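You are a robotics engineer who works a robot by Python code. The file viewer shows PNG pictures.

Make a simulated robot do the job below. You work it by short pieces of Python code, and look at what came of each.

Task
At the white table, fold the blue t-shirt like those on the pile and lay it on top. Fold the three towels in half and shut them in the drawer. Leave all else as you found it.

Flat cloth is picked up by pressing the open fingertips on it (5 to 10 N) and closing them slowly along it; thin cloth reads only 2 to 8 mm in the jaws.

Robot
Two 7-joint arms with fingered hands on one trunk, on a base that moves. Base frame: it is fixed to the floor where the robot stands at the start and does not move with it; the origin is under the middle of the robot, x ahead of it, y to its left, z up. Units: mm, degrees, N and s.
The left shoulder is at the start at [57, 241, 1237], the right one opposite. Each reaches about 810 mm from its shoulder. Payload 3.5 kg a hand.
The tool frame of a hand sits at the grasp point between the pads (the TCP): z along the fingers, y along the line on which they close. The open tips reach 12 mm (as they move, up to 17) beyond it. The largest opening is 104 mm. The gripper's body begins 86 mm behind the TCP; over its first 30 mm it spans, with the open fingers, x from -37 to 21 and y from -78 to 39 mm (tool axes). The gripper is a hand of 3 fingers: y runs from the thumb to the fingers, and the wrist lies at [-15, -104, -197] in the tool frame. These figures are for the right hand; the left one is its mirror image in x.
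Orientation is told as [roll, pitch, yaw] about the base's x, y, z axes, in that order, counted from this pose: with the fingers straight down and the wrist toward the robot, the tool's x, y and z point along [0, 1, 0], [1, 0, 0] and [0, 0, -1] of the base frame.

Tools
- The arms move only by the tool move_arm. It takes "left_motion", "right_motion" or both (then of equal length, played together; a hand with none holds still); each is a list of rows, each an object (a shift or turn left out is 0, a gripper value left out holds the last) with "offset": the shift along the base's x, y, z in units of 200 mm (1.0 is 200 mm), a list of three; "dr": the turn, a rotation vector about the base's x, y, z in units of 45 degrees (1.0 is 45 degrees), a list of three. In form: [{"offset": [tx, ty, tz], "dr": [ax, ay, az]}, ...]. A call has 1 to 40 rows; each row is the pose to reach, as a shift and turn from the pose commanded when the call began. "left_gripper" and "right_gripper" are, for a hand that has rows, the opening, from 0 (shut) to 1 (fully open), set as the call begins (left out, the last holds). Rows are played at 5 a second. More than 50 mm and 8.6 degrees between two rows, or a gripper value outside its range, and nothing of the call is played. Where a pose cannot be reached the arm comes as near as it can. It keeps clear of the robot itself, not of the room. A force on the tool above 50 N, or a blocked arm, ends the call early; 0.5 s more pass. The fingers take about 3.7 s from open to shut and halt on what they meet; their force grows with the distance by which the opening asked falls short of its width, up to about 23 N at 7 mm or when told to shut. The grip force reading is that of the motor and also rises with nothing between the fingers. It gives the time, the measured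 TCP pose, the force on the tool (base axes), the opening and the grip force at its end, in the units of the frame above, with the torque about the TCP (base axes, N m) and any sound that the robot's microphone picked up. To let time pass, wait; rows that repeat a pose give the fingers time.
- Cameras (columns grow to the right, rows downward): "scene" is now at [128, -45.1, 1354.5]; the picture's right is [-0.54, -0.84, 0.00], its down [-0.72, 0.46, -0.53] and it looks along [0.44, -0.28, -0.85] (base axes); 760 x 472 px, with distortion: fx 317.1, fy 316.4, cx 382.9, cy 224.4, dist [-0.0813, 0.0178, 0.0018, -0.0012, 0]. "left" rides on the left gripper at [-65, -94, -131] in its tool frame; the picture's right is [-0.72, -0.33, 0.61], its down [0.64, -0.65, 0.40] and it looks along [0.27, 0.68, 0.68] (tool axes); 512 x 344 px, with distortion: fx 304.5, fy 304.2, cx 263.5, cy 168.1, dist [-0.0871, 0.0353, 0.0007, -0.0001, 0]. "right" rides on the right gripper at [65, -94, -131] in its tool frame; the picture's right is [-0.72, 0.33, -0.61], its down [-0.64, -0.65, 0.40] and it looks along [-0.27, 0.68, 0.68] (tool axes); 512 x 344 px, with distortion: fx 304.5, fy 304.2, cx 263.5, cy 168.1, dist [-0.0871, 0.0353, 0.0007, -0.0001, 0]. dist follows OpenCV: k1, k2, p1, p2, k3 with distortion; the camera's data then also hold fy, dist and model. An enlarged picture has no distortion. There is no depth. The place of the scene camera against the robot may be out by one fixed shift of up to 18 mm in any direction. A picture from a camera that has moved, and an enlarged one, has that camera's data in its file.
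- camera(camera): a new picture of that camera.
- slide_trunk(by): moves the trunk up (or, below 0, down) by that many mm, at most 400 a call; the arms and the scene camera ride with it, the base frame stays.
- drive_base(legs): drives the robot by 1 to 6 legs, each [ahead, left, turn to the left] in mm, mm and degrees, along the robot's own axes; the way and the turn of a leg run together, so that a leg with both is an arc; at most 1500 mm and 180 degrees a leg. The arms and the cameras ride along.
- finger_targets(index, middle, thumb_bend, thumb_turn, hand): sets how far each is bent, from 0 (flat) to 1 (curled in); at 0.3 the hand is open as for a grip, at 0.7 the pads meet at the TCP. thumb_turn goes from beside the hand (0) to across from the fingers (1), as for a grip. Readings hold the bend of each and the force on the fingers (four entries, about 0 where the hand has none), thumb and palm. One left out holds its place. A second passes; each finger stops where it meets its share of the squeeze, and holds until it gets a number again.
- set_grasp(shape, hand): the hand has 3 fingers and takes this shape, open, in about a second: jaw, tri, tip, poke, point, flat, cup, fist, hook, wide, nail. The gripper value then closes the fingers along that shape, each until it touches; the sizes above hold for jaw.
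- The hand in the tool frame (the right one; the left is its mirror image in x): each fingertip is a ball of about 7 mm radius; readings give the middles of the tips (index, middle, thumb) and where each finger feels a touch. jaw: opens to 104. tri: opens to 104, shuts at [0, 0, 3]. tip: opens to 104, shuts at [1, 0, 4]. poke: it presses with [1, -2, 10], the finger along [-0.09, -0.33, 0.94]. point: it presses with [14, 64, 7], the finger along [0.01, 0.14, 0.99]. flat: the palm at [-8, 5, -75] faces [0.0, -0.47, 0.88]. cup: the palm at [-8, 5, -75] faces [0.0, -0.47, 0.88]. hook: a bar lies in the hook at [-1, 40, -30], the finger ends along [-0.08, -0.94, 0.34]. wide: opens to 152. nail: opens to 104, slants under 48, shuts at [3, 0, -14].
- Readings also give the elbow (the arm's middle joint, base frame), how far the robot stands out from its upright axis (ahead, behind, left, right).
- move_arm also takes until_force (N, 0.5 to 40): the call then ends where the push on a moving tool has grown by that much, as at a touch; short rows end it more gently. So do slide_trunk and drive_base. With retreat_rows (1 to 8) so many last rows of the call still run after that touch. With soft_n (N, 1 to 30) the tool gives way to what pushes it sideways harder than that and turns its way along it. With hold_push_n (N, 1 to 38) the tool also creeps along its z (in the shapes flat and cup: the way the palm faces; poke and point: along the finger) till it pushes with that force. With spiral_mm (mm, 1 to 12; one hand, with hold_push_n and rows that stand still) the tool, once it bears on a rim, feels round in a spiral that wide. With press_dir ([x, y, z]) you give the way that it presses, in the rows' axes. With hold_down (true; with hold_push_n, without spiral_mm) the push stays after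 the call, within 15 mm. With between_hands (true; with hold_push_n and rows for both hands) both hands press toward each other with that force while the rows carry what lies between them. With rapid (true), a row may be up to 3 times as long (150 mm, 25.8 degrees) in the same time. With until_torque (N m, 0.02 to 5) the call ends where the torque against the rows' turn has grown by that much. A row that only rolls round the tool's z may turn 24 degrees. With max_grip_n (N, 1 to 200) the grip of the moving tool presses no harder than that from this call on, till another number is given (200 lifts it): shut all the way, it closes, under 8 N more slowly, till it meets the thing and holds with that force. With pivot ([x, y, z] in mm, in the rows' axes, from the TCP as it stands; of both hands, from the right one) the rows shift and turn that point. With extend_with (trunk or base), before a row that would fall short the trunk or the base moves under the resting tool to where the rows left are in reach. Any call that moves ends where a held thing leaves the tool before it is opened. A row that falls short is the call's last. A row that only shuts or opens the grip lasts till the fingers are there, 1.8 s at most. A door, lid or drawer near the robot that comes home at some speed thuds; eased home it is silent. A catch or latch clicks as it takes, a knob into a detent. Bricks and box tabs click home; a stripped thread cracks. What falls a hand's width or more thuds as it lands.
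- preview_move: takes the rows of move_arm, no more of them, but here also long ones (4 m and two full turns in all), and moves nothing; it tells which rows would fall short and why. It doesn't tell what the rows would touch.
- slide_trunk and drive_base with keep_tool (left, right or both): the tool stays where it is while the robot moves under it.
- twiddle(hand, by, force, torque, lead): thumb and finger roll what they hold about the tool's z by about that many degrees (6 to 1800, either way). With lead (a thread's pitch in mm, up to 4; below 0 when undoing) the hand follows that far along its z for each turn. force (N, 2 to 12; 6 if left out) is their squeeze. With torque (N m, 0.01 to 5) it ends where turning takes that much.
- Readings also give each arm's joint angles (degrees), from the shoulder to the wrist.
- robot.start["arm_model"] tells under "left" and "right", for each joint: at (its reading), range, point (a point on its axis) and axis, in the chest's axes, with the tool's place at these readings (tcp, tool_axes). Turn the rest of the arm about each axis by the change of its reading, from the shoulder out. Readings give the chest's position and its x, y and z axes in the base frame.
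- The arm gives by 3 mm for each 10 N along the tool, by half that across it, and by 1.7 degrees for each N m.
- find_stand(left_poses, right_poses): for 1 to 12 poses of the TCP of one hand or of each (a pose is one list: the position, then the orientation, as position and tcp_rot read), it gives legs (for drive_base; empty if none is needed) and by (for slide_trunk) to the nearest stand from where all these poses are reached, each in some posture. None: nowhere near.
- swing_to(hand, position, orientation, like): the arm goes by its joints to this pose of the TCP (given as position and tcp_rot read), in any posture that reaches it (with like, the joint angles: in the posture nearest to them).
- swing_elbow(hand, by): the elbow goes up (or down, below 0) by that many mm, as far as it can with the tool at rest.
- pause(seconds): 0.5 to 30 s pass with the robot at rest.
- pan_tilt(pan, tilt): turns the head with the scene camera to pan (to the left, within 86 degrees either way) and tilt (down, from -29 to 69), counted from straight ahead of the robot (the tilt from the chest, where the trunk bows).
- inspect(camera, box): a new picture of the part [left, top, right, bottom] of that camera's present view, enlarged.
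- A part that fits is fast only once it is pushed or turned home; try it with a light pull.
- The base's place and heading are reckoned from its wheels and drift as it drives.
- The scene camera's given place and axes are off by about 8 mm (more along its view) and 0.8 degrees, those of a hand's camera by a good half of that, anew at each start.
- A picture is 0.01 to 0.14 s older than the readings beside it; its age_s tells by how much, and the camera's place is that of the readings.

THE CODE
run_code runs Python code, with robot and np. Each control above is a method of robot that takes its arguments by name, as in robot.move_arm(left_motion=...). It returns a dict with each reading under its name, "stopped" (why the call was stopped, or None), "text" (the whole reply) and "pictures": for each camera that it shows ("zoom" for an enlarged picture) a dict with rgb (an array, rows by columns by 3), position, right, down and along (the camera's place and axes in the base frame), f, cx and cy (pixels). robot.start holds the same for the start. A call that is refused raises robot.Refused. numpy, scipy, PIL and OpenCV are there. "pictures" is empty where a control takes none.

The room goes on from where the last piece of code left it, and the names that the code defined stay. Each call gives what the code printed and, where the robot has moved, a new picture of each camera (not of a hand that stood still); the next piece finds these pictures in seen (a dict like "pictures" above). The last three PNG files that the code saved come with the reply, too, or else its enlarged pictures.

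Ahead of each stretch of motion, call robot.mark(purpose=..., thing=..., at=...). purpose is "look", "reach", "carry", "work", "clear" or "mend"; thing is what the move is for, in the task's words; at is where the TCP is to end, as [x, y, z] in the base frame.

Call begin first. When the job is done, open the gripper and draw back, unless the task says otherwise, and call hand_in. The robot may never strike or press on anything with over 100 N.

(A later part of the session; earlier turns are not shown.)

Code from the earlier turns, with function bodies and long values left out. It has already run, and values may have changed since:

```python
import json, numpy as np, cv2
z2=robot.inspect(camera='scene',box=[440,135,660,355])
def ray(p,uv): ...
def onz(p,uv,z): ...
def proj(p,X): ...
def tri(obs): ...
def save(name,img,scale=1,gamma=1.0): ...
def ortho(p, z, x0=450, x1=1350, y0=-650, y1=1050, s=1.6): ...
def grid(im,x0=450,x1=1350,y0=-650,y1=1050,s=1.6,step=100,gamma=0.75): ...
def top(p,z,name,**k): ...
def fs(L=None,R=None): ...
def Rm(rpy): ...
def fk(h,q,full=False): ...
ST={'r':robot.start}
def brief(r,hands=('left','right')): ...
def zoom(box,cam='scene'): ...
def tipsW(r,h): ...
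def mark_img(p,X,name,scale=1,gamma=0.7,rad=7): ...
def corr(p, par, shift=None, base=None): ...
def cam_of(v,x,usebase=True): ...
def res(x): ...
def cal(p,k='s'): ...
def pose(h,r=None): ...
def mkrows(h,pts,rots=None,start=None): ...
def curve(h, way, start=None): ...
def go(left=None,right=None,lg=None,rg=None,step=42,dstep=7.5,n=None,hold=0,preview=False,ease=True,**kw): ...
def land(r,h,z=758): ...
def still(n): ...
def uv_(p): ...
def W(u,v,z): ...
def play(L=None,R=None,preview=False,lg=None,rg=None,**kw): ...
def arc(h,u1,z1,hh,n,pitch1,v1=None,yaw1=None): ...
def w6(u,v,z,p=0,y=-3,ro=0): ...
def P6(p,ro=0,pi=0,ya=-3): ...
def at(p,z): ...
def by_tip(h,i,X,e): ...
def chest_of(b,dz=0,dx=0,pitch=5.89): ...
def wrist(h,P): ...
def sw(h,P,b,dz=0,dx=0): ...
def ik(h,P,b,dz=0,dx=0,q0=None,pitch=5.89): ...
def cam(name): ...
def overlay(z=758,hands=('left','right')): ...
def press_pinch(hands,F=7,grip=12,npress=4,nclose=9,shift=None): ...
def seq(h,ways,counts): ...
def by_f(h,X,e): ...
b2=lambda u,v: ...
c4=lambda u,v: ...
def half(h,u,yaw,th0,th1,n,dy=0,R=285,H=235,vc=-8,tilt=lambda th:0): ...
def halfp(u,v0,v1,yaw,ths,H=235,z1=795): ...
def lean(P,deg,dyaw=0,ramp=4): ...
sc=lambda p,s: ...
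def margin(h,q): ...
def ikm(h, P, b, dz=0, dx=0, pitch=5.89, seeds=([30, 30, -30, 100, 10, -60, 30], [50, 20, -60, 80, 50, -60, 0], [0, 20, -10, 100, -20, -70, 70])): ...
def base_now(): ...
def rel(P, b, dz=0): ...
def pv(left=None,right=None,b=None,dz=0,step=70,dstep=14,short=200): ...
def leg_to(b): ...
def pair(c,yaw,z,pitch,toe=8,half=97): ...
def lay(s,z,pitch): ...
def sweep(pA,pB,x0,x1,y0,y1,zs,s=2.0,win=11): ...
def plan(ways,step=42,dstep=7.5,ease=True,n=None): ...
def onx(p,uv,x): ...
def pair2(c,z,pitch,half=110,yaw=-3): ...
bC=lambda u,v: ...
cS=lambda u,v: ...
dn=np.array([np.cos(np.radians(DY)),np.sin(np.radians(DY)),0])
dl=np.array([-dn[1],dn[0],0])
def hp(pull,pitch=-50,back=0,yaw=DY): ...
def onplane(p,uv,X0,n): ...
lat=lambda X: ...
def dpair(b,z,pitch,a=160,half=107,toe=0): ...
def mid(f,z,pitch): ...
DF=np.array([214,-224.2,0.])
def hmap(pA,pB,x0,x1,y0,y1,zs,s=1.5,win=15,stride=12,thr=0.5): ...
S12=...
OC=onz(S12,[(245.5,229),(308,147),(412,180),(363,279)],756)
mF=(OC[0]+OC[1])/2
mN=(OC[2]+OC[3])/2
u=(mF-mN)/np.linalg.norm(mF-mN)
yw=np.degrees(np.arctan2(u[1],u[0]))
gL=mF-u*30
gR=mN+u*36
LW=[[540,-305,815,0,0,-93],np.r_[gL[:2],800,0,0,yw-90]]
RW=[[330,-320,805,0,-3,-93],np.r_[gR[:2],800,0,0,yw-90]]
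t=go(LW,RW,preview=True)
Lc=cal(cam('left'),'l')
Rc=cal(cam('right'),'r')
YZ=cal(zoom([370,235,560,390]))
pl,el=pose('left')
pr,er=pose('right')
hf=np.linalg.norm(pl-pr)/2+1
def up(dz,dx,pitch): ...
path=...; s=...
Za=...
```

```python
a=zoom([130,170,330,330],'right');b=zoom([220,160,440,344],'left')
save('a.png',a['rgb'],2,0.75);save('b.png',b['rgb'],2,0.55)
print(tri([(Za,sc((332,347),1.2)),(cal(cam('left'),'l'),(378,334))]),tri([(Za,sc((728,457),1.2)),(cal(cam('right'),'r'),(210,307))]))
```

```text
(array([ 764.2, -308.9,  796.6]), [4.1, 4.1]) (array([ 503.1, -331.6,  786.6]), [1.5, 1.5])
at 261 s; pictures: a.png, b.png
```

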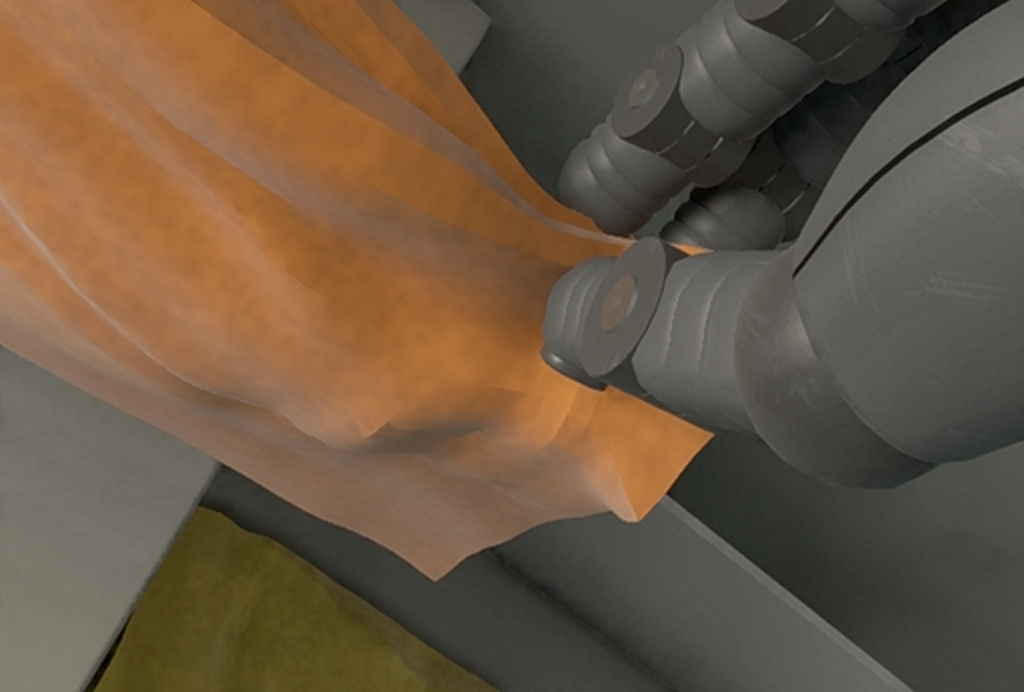

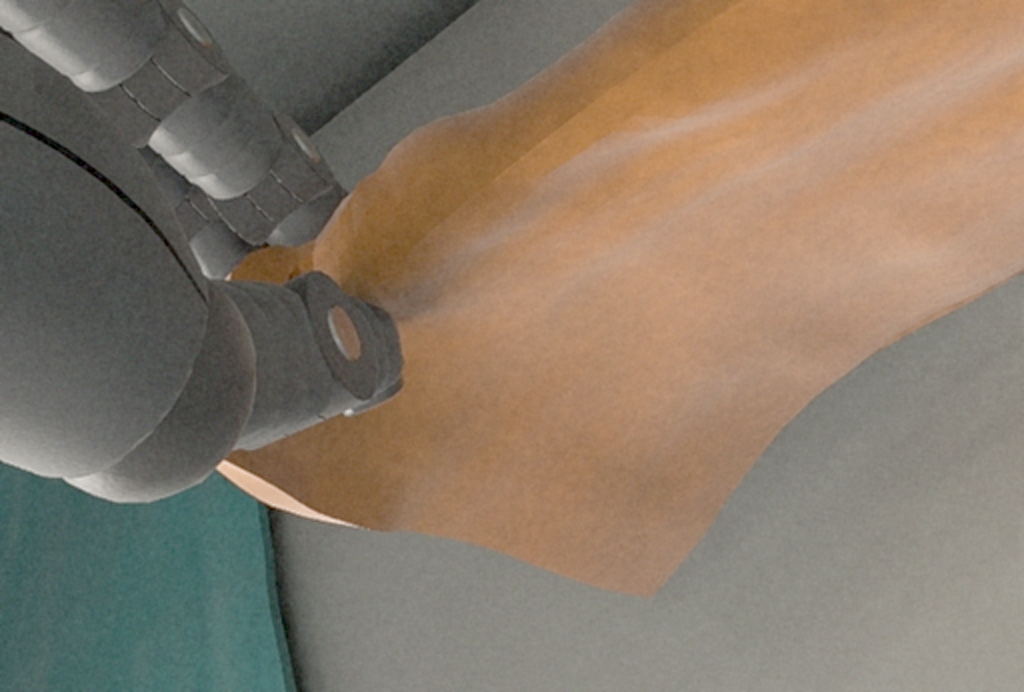

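```python
hf=104.6
path=[dpair(-125,895,-8,a=290,half=hf),dpair(-142,840,-8,a=175,half=hf),dpair(-143,785,-7,a=163,half=hf),dpair(-118,750,-6,a=163,half=hf),dpair(-70,725,-4,a=163,half=hf),dpair(-10,692,0,a=163,half=hf),dpair(30,664,4,a=163,half=hf)]
t=go([p[0] for p in path],[p[1] for p in path],step=27,preview=True)
if 'every row' in t:
    robot.mark(purpose="carry",thing="orange towel (into the drawer)",at=list(path[-1][0][:3]))
    r=go([p[0] for p in path],[p[1] for p in path],step=27)
    c=cal(zoom([380,232,560,380]));save('c.png',c['rgb'],1.2,0.5)
```

```text
22 rows: every row is in reach
left fingertips at the last pose, as now bent (base frame): [[482.0, -214.0, 660.0], [497.0, -216.0, 660.0], [489.0, -200.0, 662.0]]
right fingertips at the last pose, as now bent (base frame): [[281.0, -202.0, 659.0], [264.0, -201.0, 659.0], [275.0, -186.0, 661.0]]
t=266.0 stopped=None base=[390.5, 174.2, -69.2] chest=[412.6, 121.8, 1162.2] trunk=[-257.0, 497.0]
  left: p=[483.6, -211.3, 664.3] rot=[0.1, 3.8, -93.4] F=[-1.6, 0.6, -0.2] w=0.0 g=15.0 tips=[[-3.3, 3.1, 3.9], [11.6, 3.1, 4.8], [1.5, -13.0, 2.7]] ff=[0.0, 0.1, 0.0, 0.0, 0.0, 0.1] q=[55.5, 10.2, -98.0, 90.9, 12.5, -66.1, 75.0]
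  right: p=[273.6, -198.2, 663.2] rot=[0.1, 3.6, -93.8] F=[1.9, -0.6, 0.5] w=0.0 g=14.6 tips=[[7.1, 4.2, 4.5], [-9.1, 3.3, 3.5], [-0.4, -12.8, 2.6]] ff=[0.0, 0.0, 0.1, 0.1, 0.1, 0.0] q=[21.8, 53.6, -74.5, 123.8, -8.0, -81.5, 104.8]
  left joints allow a turn about the tool's z of: [50.0, -70.0] | right joints allow a turn about the tool's z of: [50.0, -100.0]
at 266 s; pictures: scene, right, left, c.png
```

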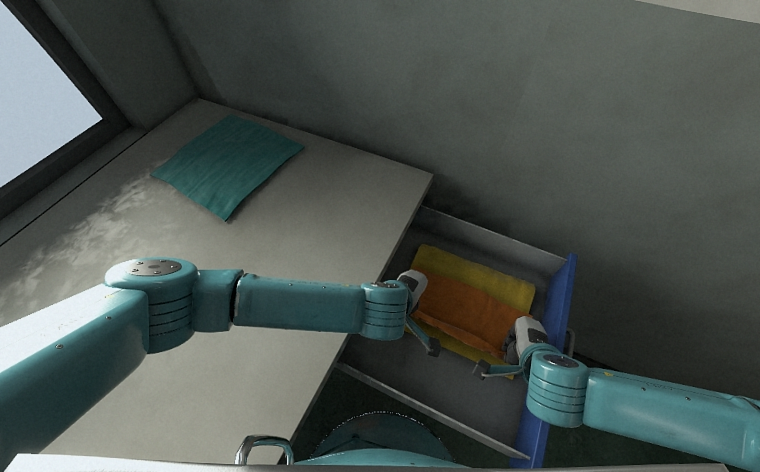

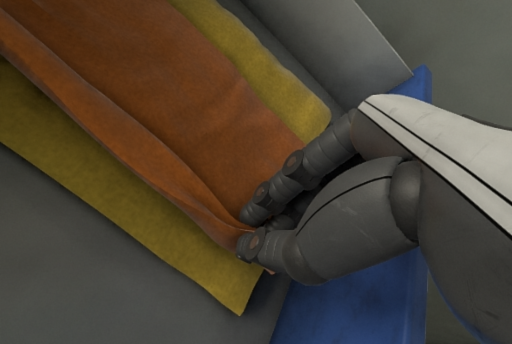

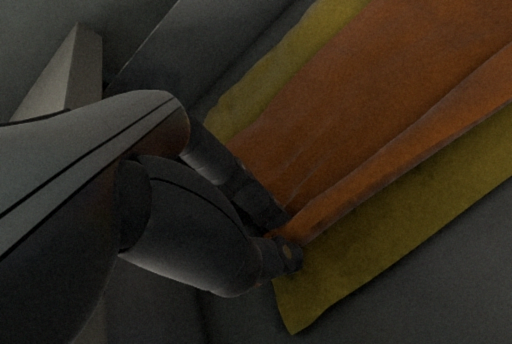

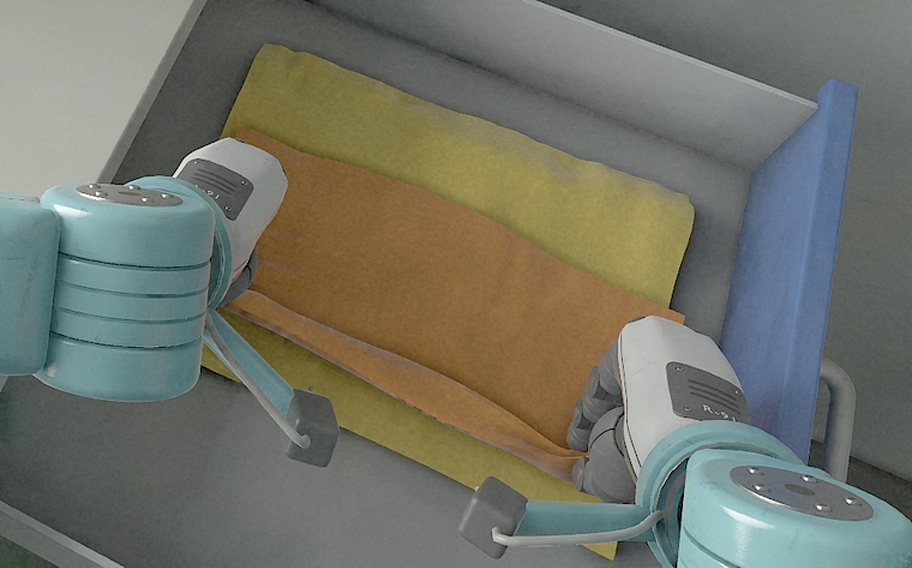

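```python
print(pose('left'),pose('right'))
print(dpair(30,664,4,a=163,half=104.6))
p=cam('scene'); save('a.png',p['rgb'],2)
```

```text
(array([ 483.6, -211.3,  664.3]), array([  0.1,   3.8, -93.4])) (array([ 273.6, -198.2,  663.2]), array([  0.1,   3.6, -93.8]))
(array([ 482.96, -211.06,  664.  ,    0.  ,    4.  ,  -93.6 ]), array([ 274.17, -197.93,  664.  ,    0.  ,    4.  ,  -93.6 ]))
at 266 s; pictures: a.png
```

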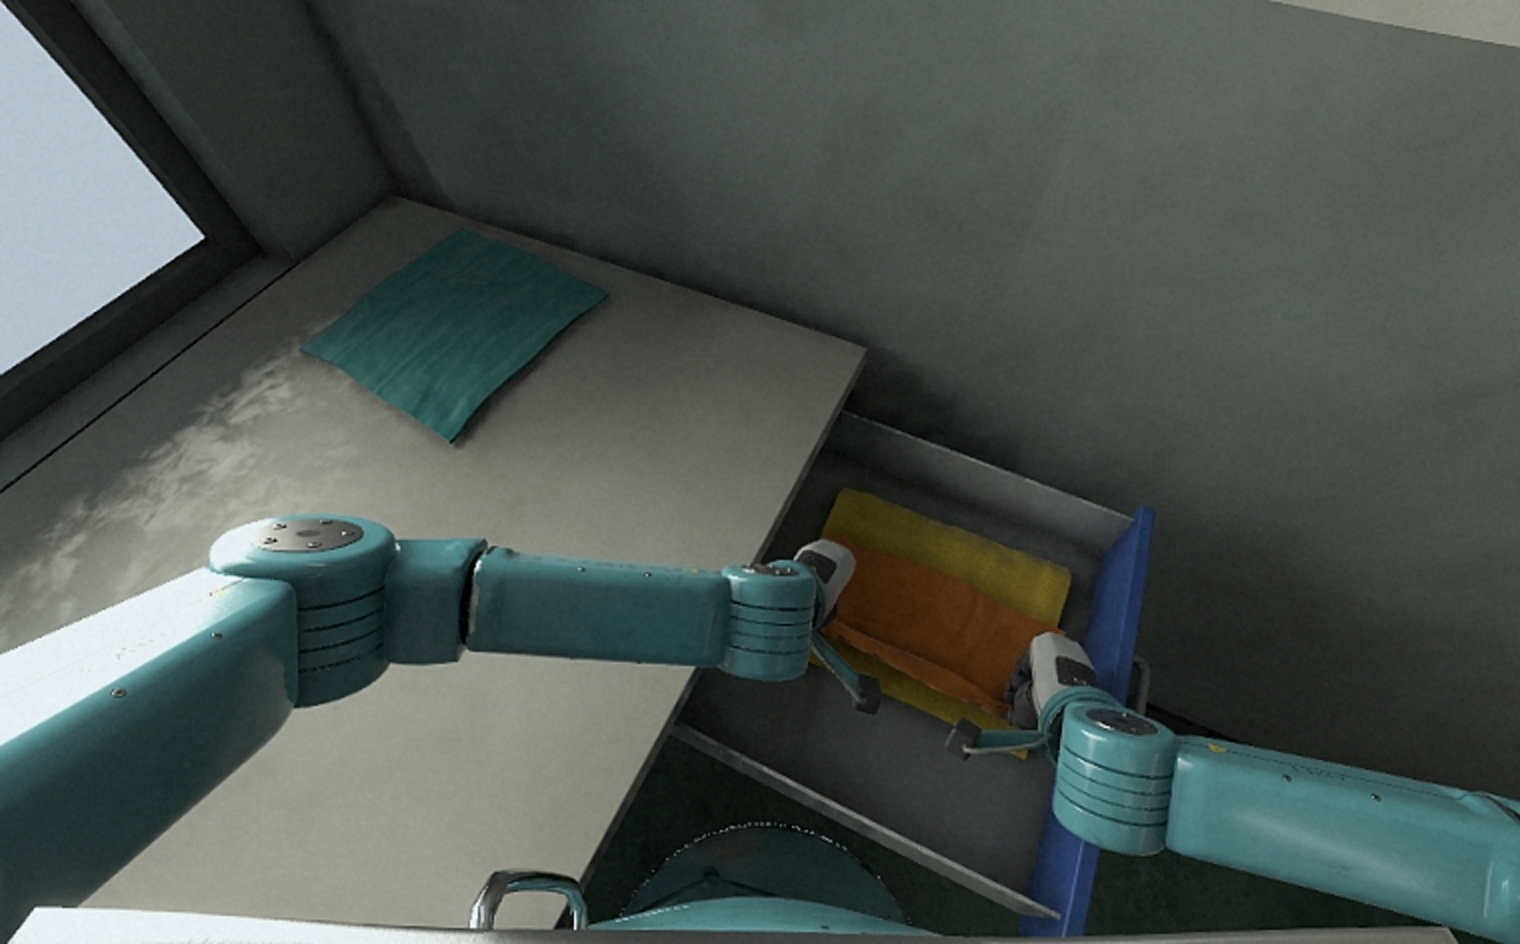

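```python
pl=cam('left');pr=cam('right')
save('b.png',pl['rgb'],2,0.7);save('c.png',pr['rgb'],2,0.7)
z=zoom((380,220,560,400));save('a.png',z['rgb'],1.5,0.7)
```

```text
at 266 s; pictures: b.png, c.png, a.png
```

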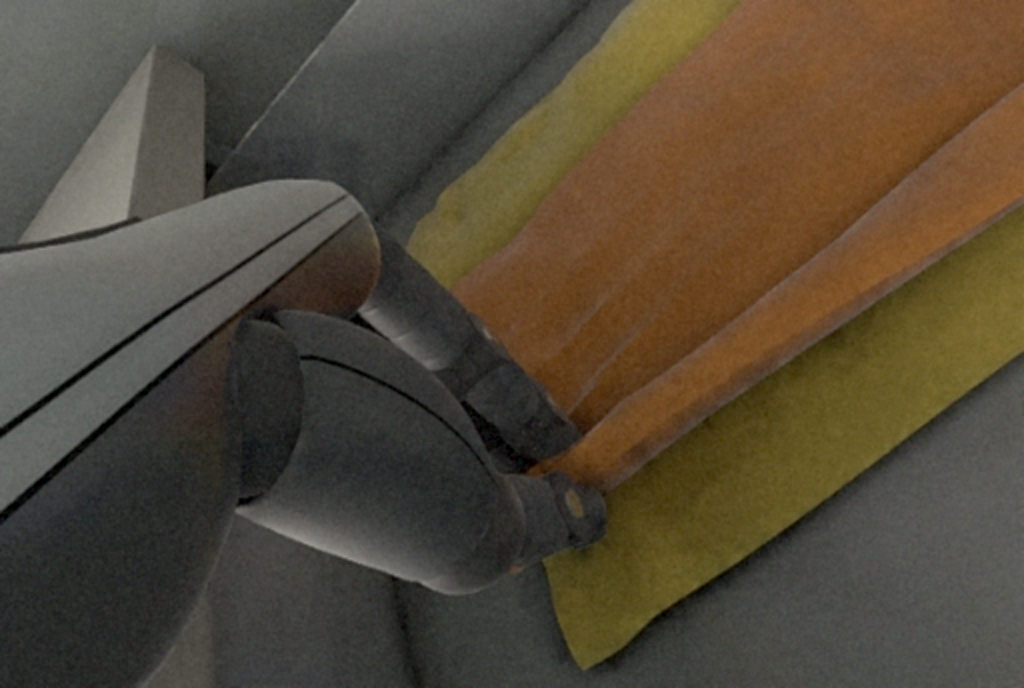

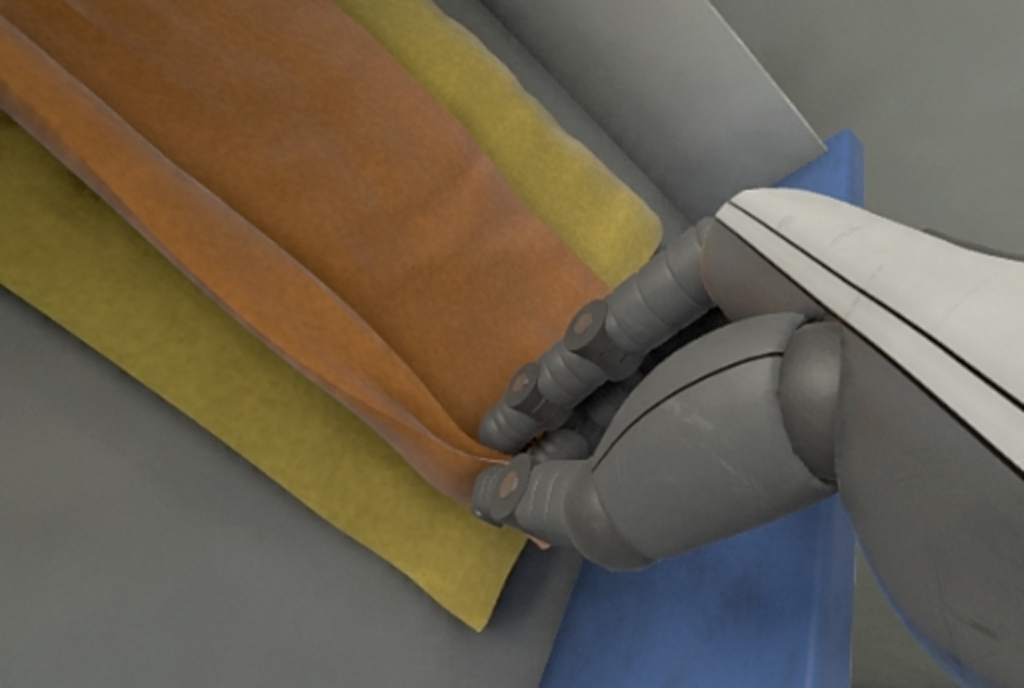

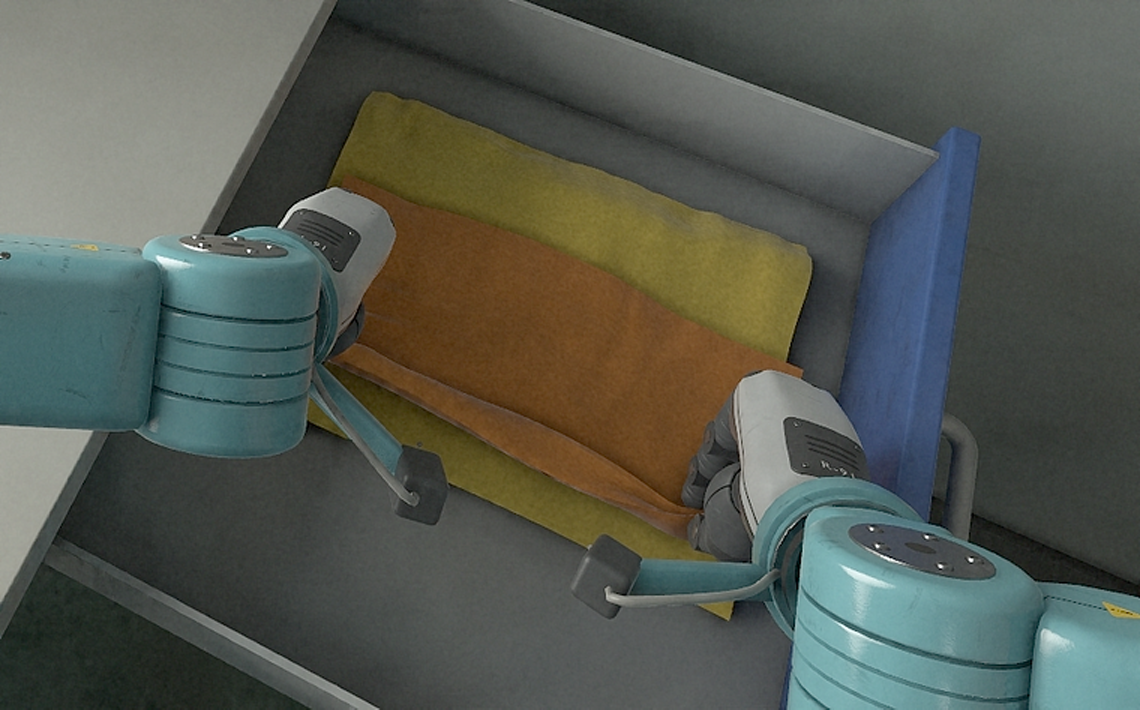

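```python
bs=[32,34,40,47,54,64,76,84];zs=[662,661,662,664,666,668,670,673];ps=[4,4,5,6,8,10,11,12]
LR=[dpair(b,z,p,a=163,half=104.6) for b,z,p in zip(bs,zs,ps)]
L=[x[0] for x in LR];R=[x[1] for x in LR]
t=play(L,R,preview=True)
if 'every row' in t:
    robot.mark(purpose='clear',thing='orange towel',at=[float(v) for v in L[-1][:3]])
    r=play(L,R,lg=0.46,rg=0.46)
    pl=cam('left');pr=cam('right')
    save('b.png',pl['rgb'],2,0.7);save('c.png',pr['rgb'],2,0.7)
    z=zoom((380,220,560,400));save('a.png',z['rgb'],1.5,0.7)
```

```text
every row is in reach
left fingertips at the last pose, as now bent (base frame): [[484.0, -160.0, 669.0], [499.0, -162.0, 668.0], [490.0, -144.0, 673.0]]
right fingertips at the last pose, as now bent (base frame): [[285.0, -147.0, 669.0], [268.0, -145.0, 669.0], [279.0, -130.0, 673.0]]
t=268.0 stopped=None base=[390.5, 174.2, -69.2] chest=[412.6, 121.7, 1162.2] trunk=[-257.0, 497.0]
  left: p=[486.8, -157.8, 673.0] rot=[0.2, 11.9, -93.7] F=[0.8, 0.7, 0.7] w=47.4 g=0.1 tips=[[-6.1, 30.9, 4.3], [11.5, 31.2, 3.4], [-0.2, -32.1, 3.0]] ff=[0.1, 0.0, 0.0, 0.0, 0.0, 0.0] q=[54.8, 13.2, -97.4, 99.6, 19.5, -74.0, 72.9]
  right: p=[277.1, -143.8, 672.6] rot=[0.0, 12.1, -93.5] F=[-0.1, -0.1, -0.3] w=47.0 g=0.0 tips=[[6.6, 30.9, 4.2], [-11.3, 30.6, 3.6], [-0.1, -31.6, 3.6]] ff=[0.0, 0.0, 0.1, 0.1, 0.1, 0.0] q=[19.2, 54.0, -74.2, 130.1, -2.0, -84.9, 103.6]
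  left joints allow a turn about the tool's z of: [50.0, -90.0] | right joints allow a turn about the tool's z of: [40.0, -80.0]
at 268 s; pictures: scene, right, left, b.png, c.png, a.png
```

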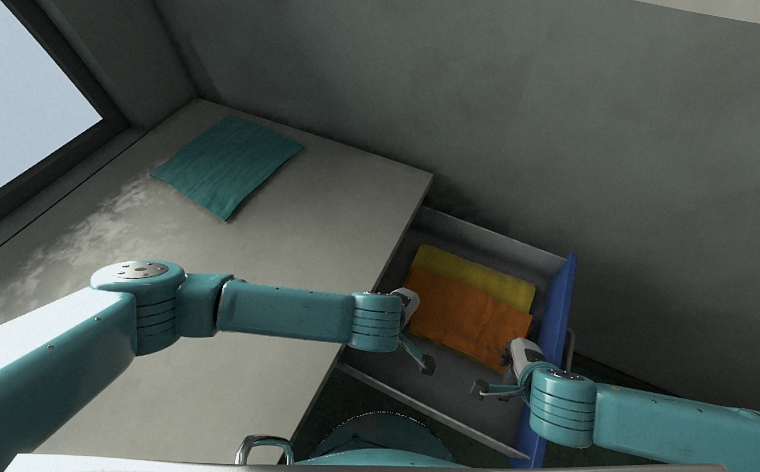

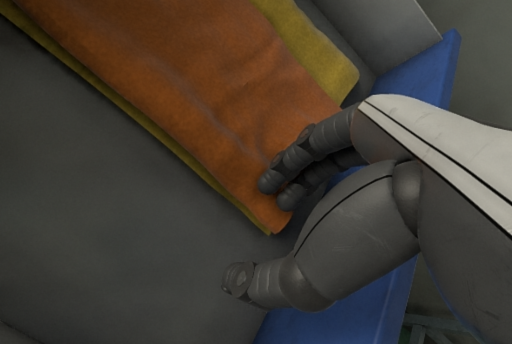

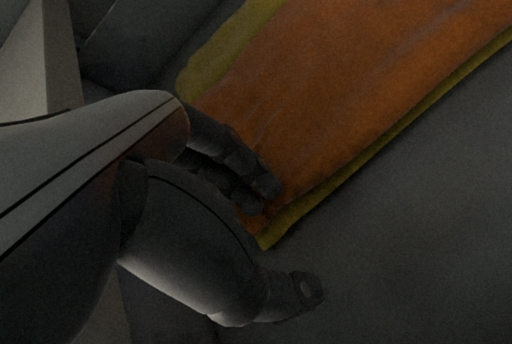

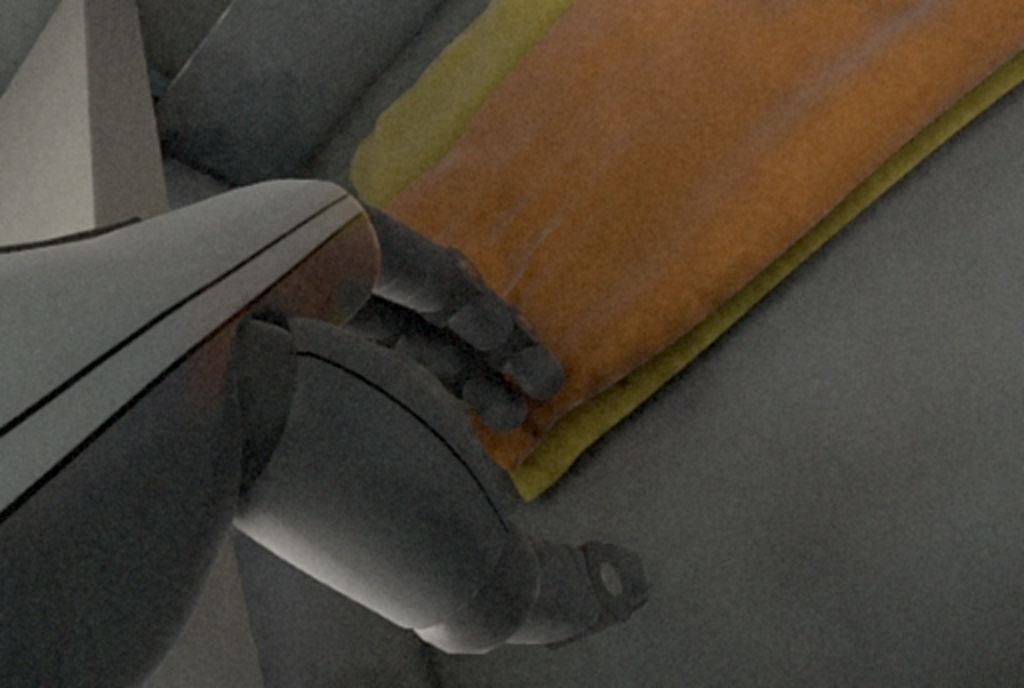

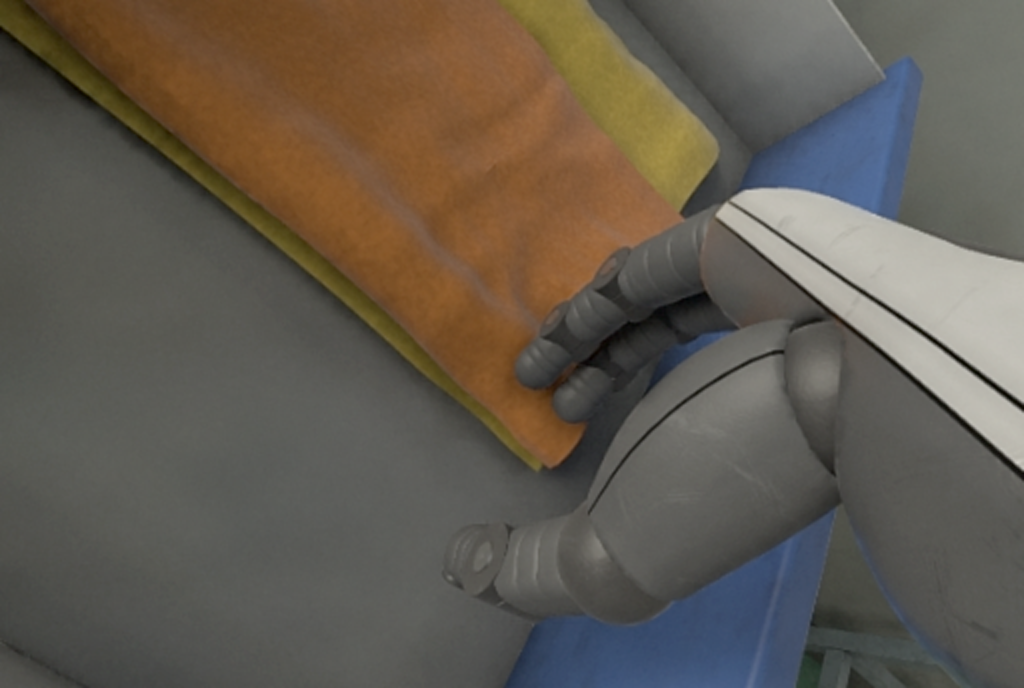

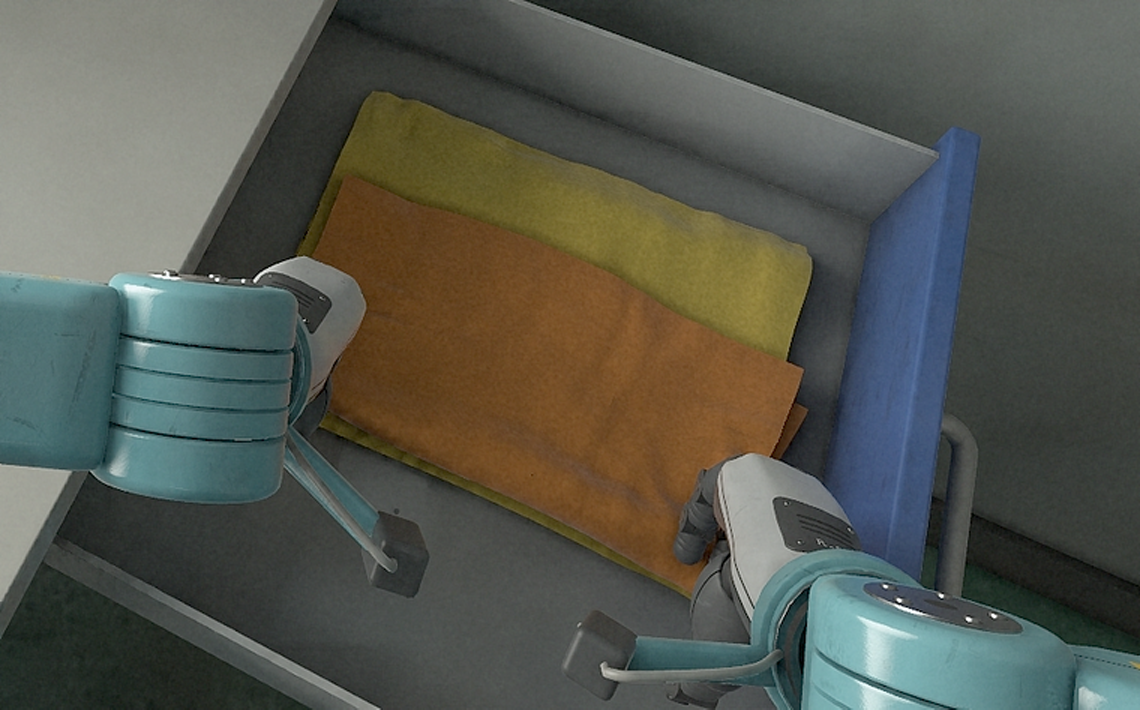

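```python
z=zoom((380,220,560,400));zc=cal(z,'s');print(z['rgb'].shape)
def ab(P): 
    d=np.array(P[:2])-DF[:2];return np.round([d@dn[:2],d@dl[:2]],1)
for nm,uv,zz in [('top far L',(345,177),646),('top far R',(803,369),643),('bottom R',(807,407),638),('fold R',(690,597),645),('fold L',(325,414),645),('mid fold',(500,495),645),('mid edge',(575,260),646)]:
    P=onz(zc,sc(uv,1.5),zz);print(nm,np.round(P),ab(P))
top(zc,645,'a.png',x0=180,x1=580,y0=-420,y1=-20,s=2.5,step=50,gamma=0.7)
z2=zoom((130,100,330,240));z2c=cal(z2,'s')
save('b.png',z2['rgb'],1.6,0.7)
top(z2c,755,'c.png',x0=780,x1=1240,y0=-580,y1=-150,s=2.2,step=50,gamma=0.7)
```

```text
(473, 760, 3)
Traceback (most recent call last):
  File "code121", line 5, in <module>
    P=onz(zc,sc(uv,1.5),zz);print(nm,np.round(P),ab(P))
                                                 ~~^^^
  File "code121", line 3, in ab
    d=np.array(P[:2])-DF[:2];return np.round([d@dn[:2],d@dl[:2]],1)
      ~~~~~~~~~~~~~~~^~~~~~~
ValueError: operands could not be broadcast together with shapes (1,3) (2,)
at 268 s; pictures: 461_zoom.png
```

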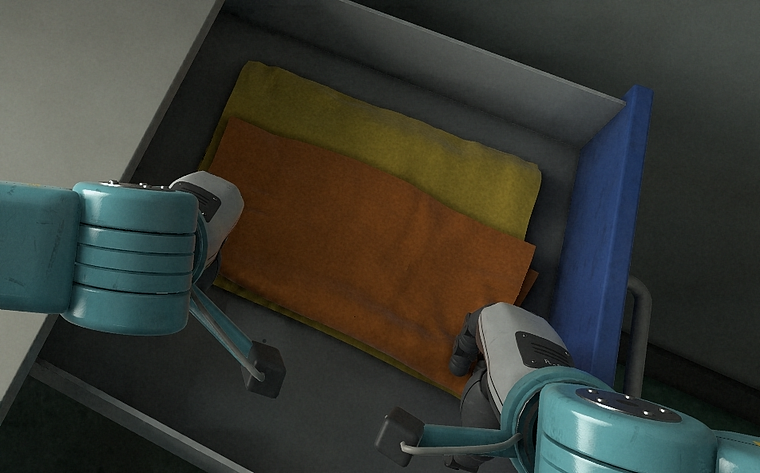

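```python
def ab(P): 
    d=np.ravel(P)[:2]-DF[:2];return np.round([d@dn[:2],d@dl[:2]],1)
for nm,uv,zz in [('top far L',(345,177),646),('top far R',(803,369),643),('bottom R',(807,407),638),('fold R',(690,597),645),('fold L',(325,414),645),('mid fold',(500,495),645),('mid edge',(575,260),646)]:
    P=onz(zc,sc(uv,1.5),zz);print(nm,np.round(P),ab(P))
top(zc,645,'a.png',x0=180,x1=580,y0=-420,y1=-20,s=2.5,step=50,gamma=0.7)
z2=zoom((130,100,330,240));z2c=cal(z2,'s')
save('b.png',z2['rgb'],1.6,0.7)
top(z2c,755,'c.png',x0=780,x1=1240,y0=-580,y1=-150,s=2.2,step=50,gamma=0.7)
```

```text
top far L [[ 503. -314.  646.]] [293.8 -71.5]
top far R [[ 232. -296.  643.]] [ 22.3 -70.7]
bottom R [[ 226. -278.  638.]] [ 15.1 -52.9]
fold R [[ 272. -158.  645.]] [53.3 70.2]
fold L [[ 468. -176.  645.]] [250.6  64.1]
mid fold [[ 371. -170.  645.]] [152.9  63.9]
mid edge [[ 362. -312.  646.]] [153.5 -78.3]
at 268 s; pictures: a.png, b.png, c.png
```

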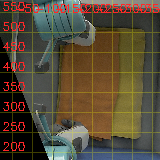

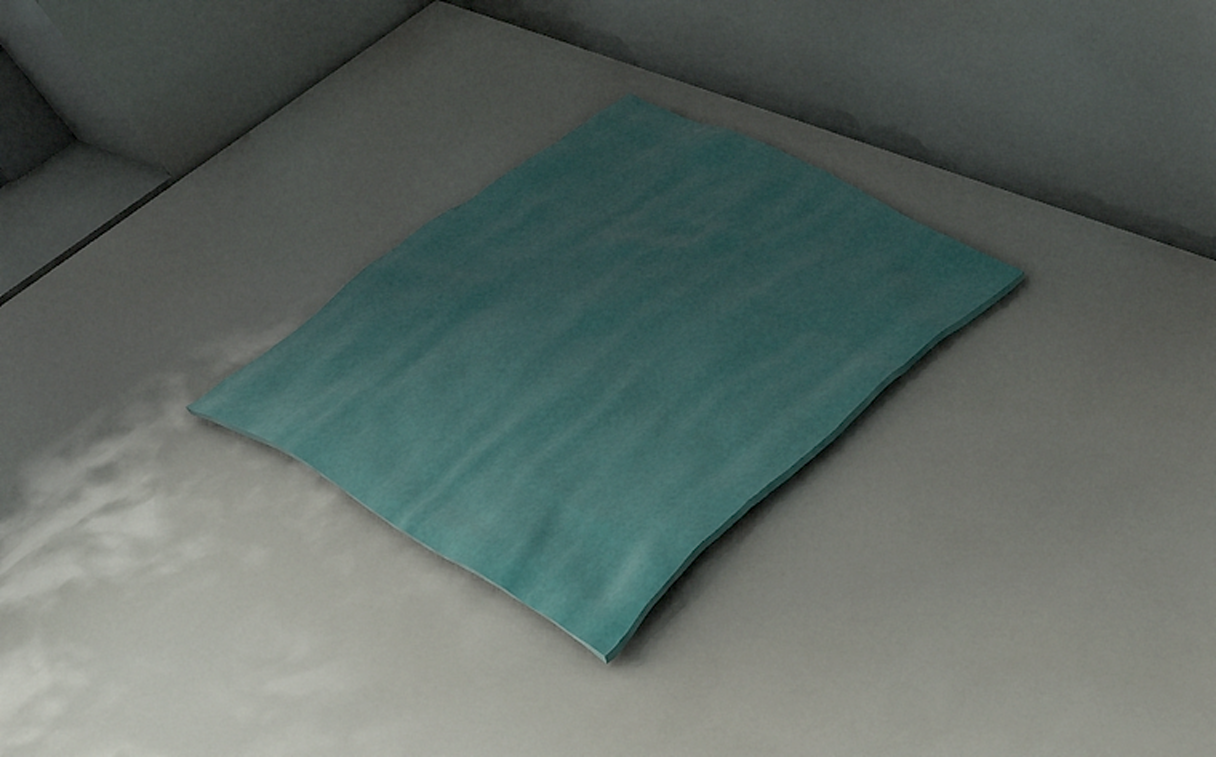

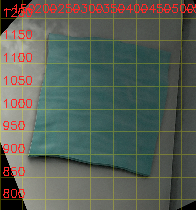

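```python
TC={}
for nm,uv in [('NL',(608,657)),('NR',(1024,272)),('FR',(633,96)),('FL',(188,408)),('Nmid',(830,435)),('Fmid',(430,222))]:
    TC[nm]=np.ravel(onz(z2c,sc(uv,1.6),757));print(nm,np.round(TC[nm]))
ax=(TC['FL']+TC['FR']-TC['NL']-TC['NR'])[:2];ax/=np.linalg.norm(ax);ang=np.degrees(np.arctan2(ax[1],ax[0]));print(ang)
Nm=(TC['NL']+TC['NR'])[:2]/2
G=Nm+ax*28;print(G)
W=[dpair(b,z,p,a=163,half=104.6) for b,z,p in [(80,693,10),(55,730,6),(15,770,2)]]
LW=[w[0] for w in W]+[[530,-262,800,0,0,-94],[640,-305,812,0,-2,-95],[790,-338,806,0,-1,-98],[G[0]-12,G[1],787,0,0,ang-90],[G[0],G[1],770,0,0,ang-90]]
print(pv(left=LW+[[G[0]-290,-335,764,0,0,-93.6]]))
```

```text
NL [ 896. -212.  757.]
NR [ 854. -476.  757.]
FR [1120. -522.  757.]
FL [1164. -257.  757.]
Nmid [ 881. -350.  757.]
Fmid [1150. -400.  757.]
-9.578879424720542
[ 902.61 -348.91]
[1, 2, 3, 4, 6, 9, 11, 12, 17] every row is in reach
at 268 s; pictures: scene
```

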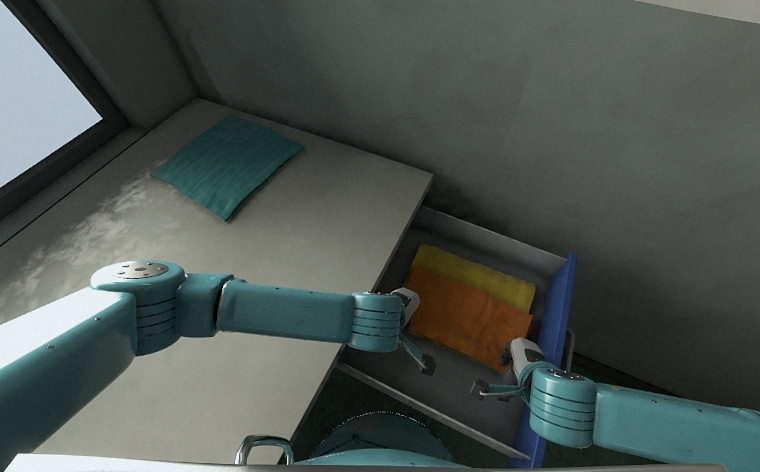

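```python
RW=[w[1] for w in W]+[[290,-240,790,0,0,-93.6],[320,-265,800,0,0,-93.6],[360,-295,805,0,0,-93.6],[385,-312,805,0,0,-93.6],[388,-314,805,0,0,-93.6]]
t=go(LW,RW,preview=True)
if 'every row' in t:
    robot.mark(purpose='reach',thing='teal towel',at=[float(G[0]),float(G[1]),770.])
    r=go(LW,RW,lg=1,rg=1)
    print(r['left_elbow'] if 'left_elbow' in r else [k for k in r if 'elbow' in k])
```

```text
15 rows: every row is in reach
left fingertips at the last pose, as now bent (base frame): [[892.0, -378.0, 766.0], [909.0, -381.0, 766.0], [909.0, -317.0, 767.0]]
right fingertips at the last pose, as now bent (base frame): [[393.0, -345.0, 802.0], [376.0, -344.0, 802.0], [391.0, -282.0, 803.0]]
t=271.5 stopped=None base=[390.5, 174.2, -69.2] chest=[412.5, 121.9, 1162.6] trunk=[-257.0, 497.0]
  left: p=[902.8, -348.4, 770.0] rot=[-0.2, 0.2, -99.6] F=[0.6, 0.3, 0.5] w=98.1 g=0.0 tips=[[-6.1, 54.9, 4.4], [10.8, 59.1, 3.8], [0.0, -60.4, 1.9]] ff=[0.0, 0.0, 0.0, 0.0, 0.0, 0.0] q=[73.9, 32.2, -75.7, 43.5, 93.2, -40.9, -30.1]
  right: p=[388.9, -314.2, 805.3] rot=[0.1, 0.1, -93.5] F=[0.0, -0.1, 0.3] w=100.8 g=0.1 tips=[[5.7, 58.5, 2.7], [-10.9, 57.8, 3.7], [0.0, -60.3, 2.3]] ff=[0.0, 0.0, 0.0, 0.1, 0.0, 0.0] q=[46.4, 37.0, -62.8, 122.0, 12.7, -102.4, 86.6]
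  left joints allow a turn about the tool's z of: [10.0, 0.0] | right joints allow a turn about the tool's z of: [20.0, -260.0]
[861.0, 8.0, 1049.0]
at 271 s; pictures: scene, right, left
```

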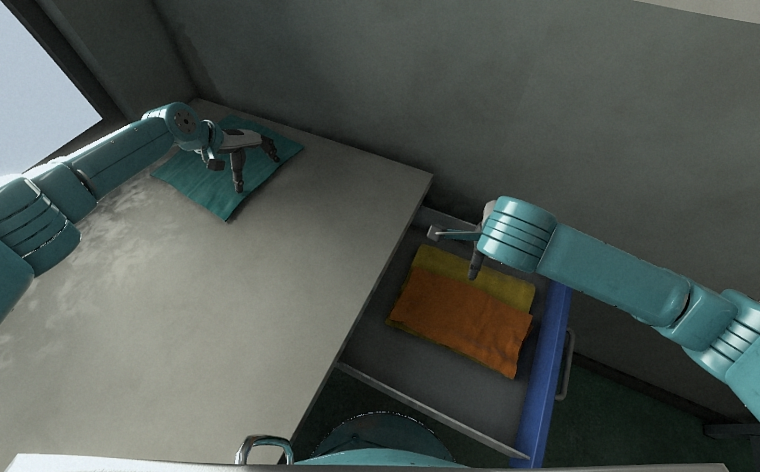

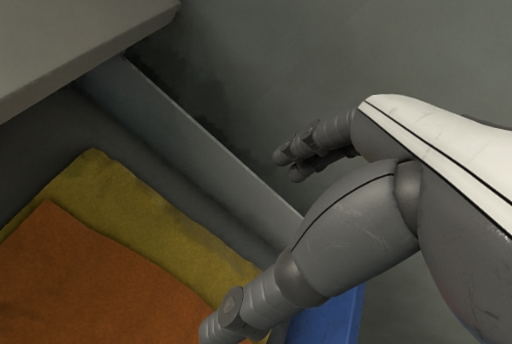

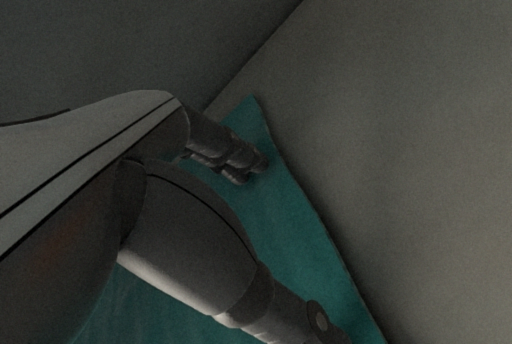

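```python
pl=cal(cam('left'),'l')
print([np.round(np.ravel(onz(pl,uv,757))) for uv in [(253,95),(290,170),(330,240),(385,340)]])
print(np.round(tipsW(ST['r'],'left')))
t=go([[603,-335,770,0,0,-93.6]],preview=True,step=22)
if 'every row' in t:
    robot.mark(purpose='work',thing='teal towel',at=[603.,-335.,764.])
    r=brief(robot.move_arm(left_motion=still(4),hold_push_n=6),['left'])
    if r['left_contact_force'][2]>3.5:
        p,e=pose('left')
        r=go([[603,-335,p[2],0,0,-93.6]],step=22,hold_push_n=6)
```

```text
[array([ 856., -474.,  757.]), array([ 877., -384.,  757.]), array([ 887., -329.,  757.]), array([ 897., -278.,  757.])]
[[ 888. -401.  765.]
 [ 904. -408.  766.]
 [ 913. -289.  768.]]
15 rows: every row is in reach
left fingertips at the last pose, as now bent (base frame): [[594.0, -390.0, 766.0], [611.0, -395.0, 766.0], [607.0, -275.0, 768.0]]
t=272.8 stopped=None base=[390.5, 174.2, -69.2] chest=[412.3, 122.2, 1162.6] trunk=[-257.0, 497.0]
  left: p=[902.7, -349.1, 763.7] rot=[0.0, -0.1, -99.6] F=[0.6, 1.1, 3.3] w=98.2 g=0.0 tips=[[-6.2, 57.8, 3.5], [10.8, 59.1, 3.8], [0.0, -60.4, 1.9]] ff=[0.0, 0.0, 0.0, 0.0, 0.0, 0.0] q=[73.1, 31.4, -75.1, 42.0, 93.6, -40.2, -31.6]
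  left joints allow a turn about the tool's z of: [0.0, 0.0]
at 273 s; pictures: scene, left
```

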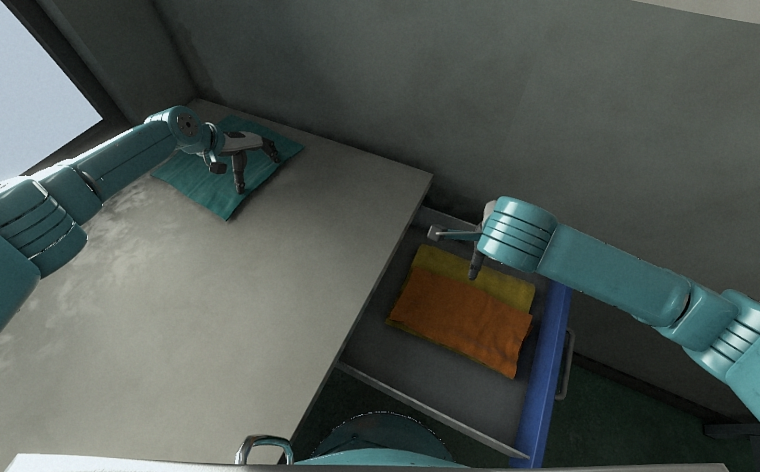

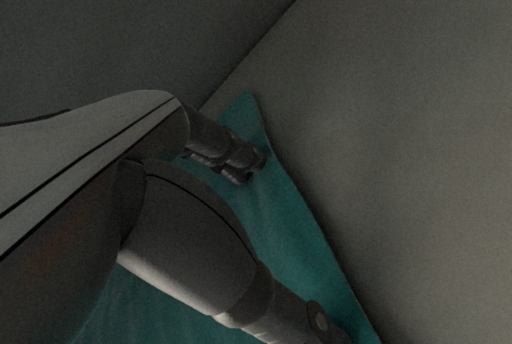

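```python
p,e=pose('left')
r=go([[603,-335,p[2],0,0,-93.6]],step=20,hold_push_n=6)
z2=zoom((220,120,460,290));z2c=cal(z2,'s')
save('b.png',z2['rgb'],1.6,0.7)
top(z2c,756,'c.png',x0=500,x1=960,y0=-560,y1=-130,s=0.5,step=50,gamma=0.7)
```

```text
t=276.6 stopped=None base=[390.5, 174.2, -69.2] chest=[412.5, 122.2, 1162.6] trunk=[-257.0, 497.0]
  left: p=[603.6, -335.6, 763.0] rot=[-0.2, -0.3, -93.5] F=[2.6, 0.1, 5.2] w=91.5 g=0.0 tips=[[-6.5, 58.1, 1.9], [10.8, 59.1, 3.8], [-0.9, -55.1, 1.5]] ff=[0.0, 0.1, 0.0, 0.0, 0.0, 0.0] q=[66.4, 19.1, -81.7, 85.1, 31.3, -57.5, 50.4]
  left joints allow a turn about the tool's z of: [80.0, -100.0]
at 277 s; pictures: scene, left, b.png, c.png
```

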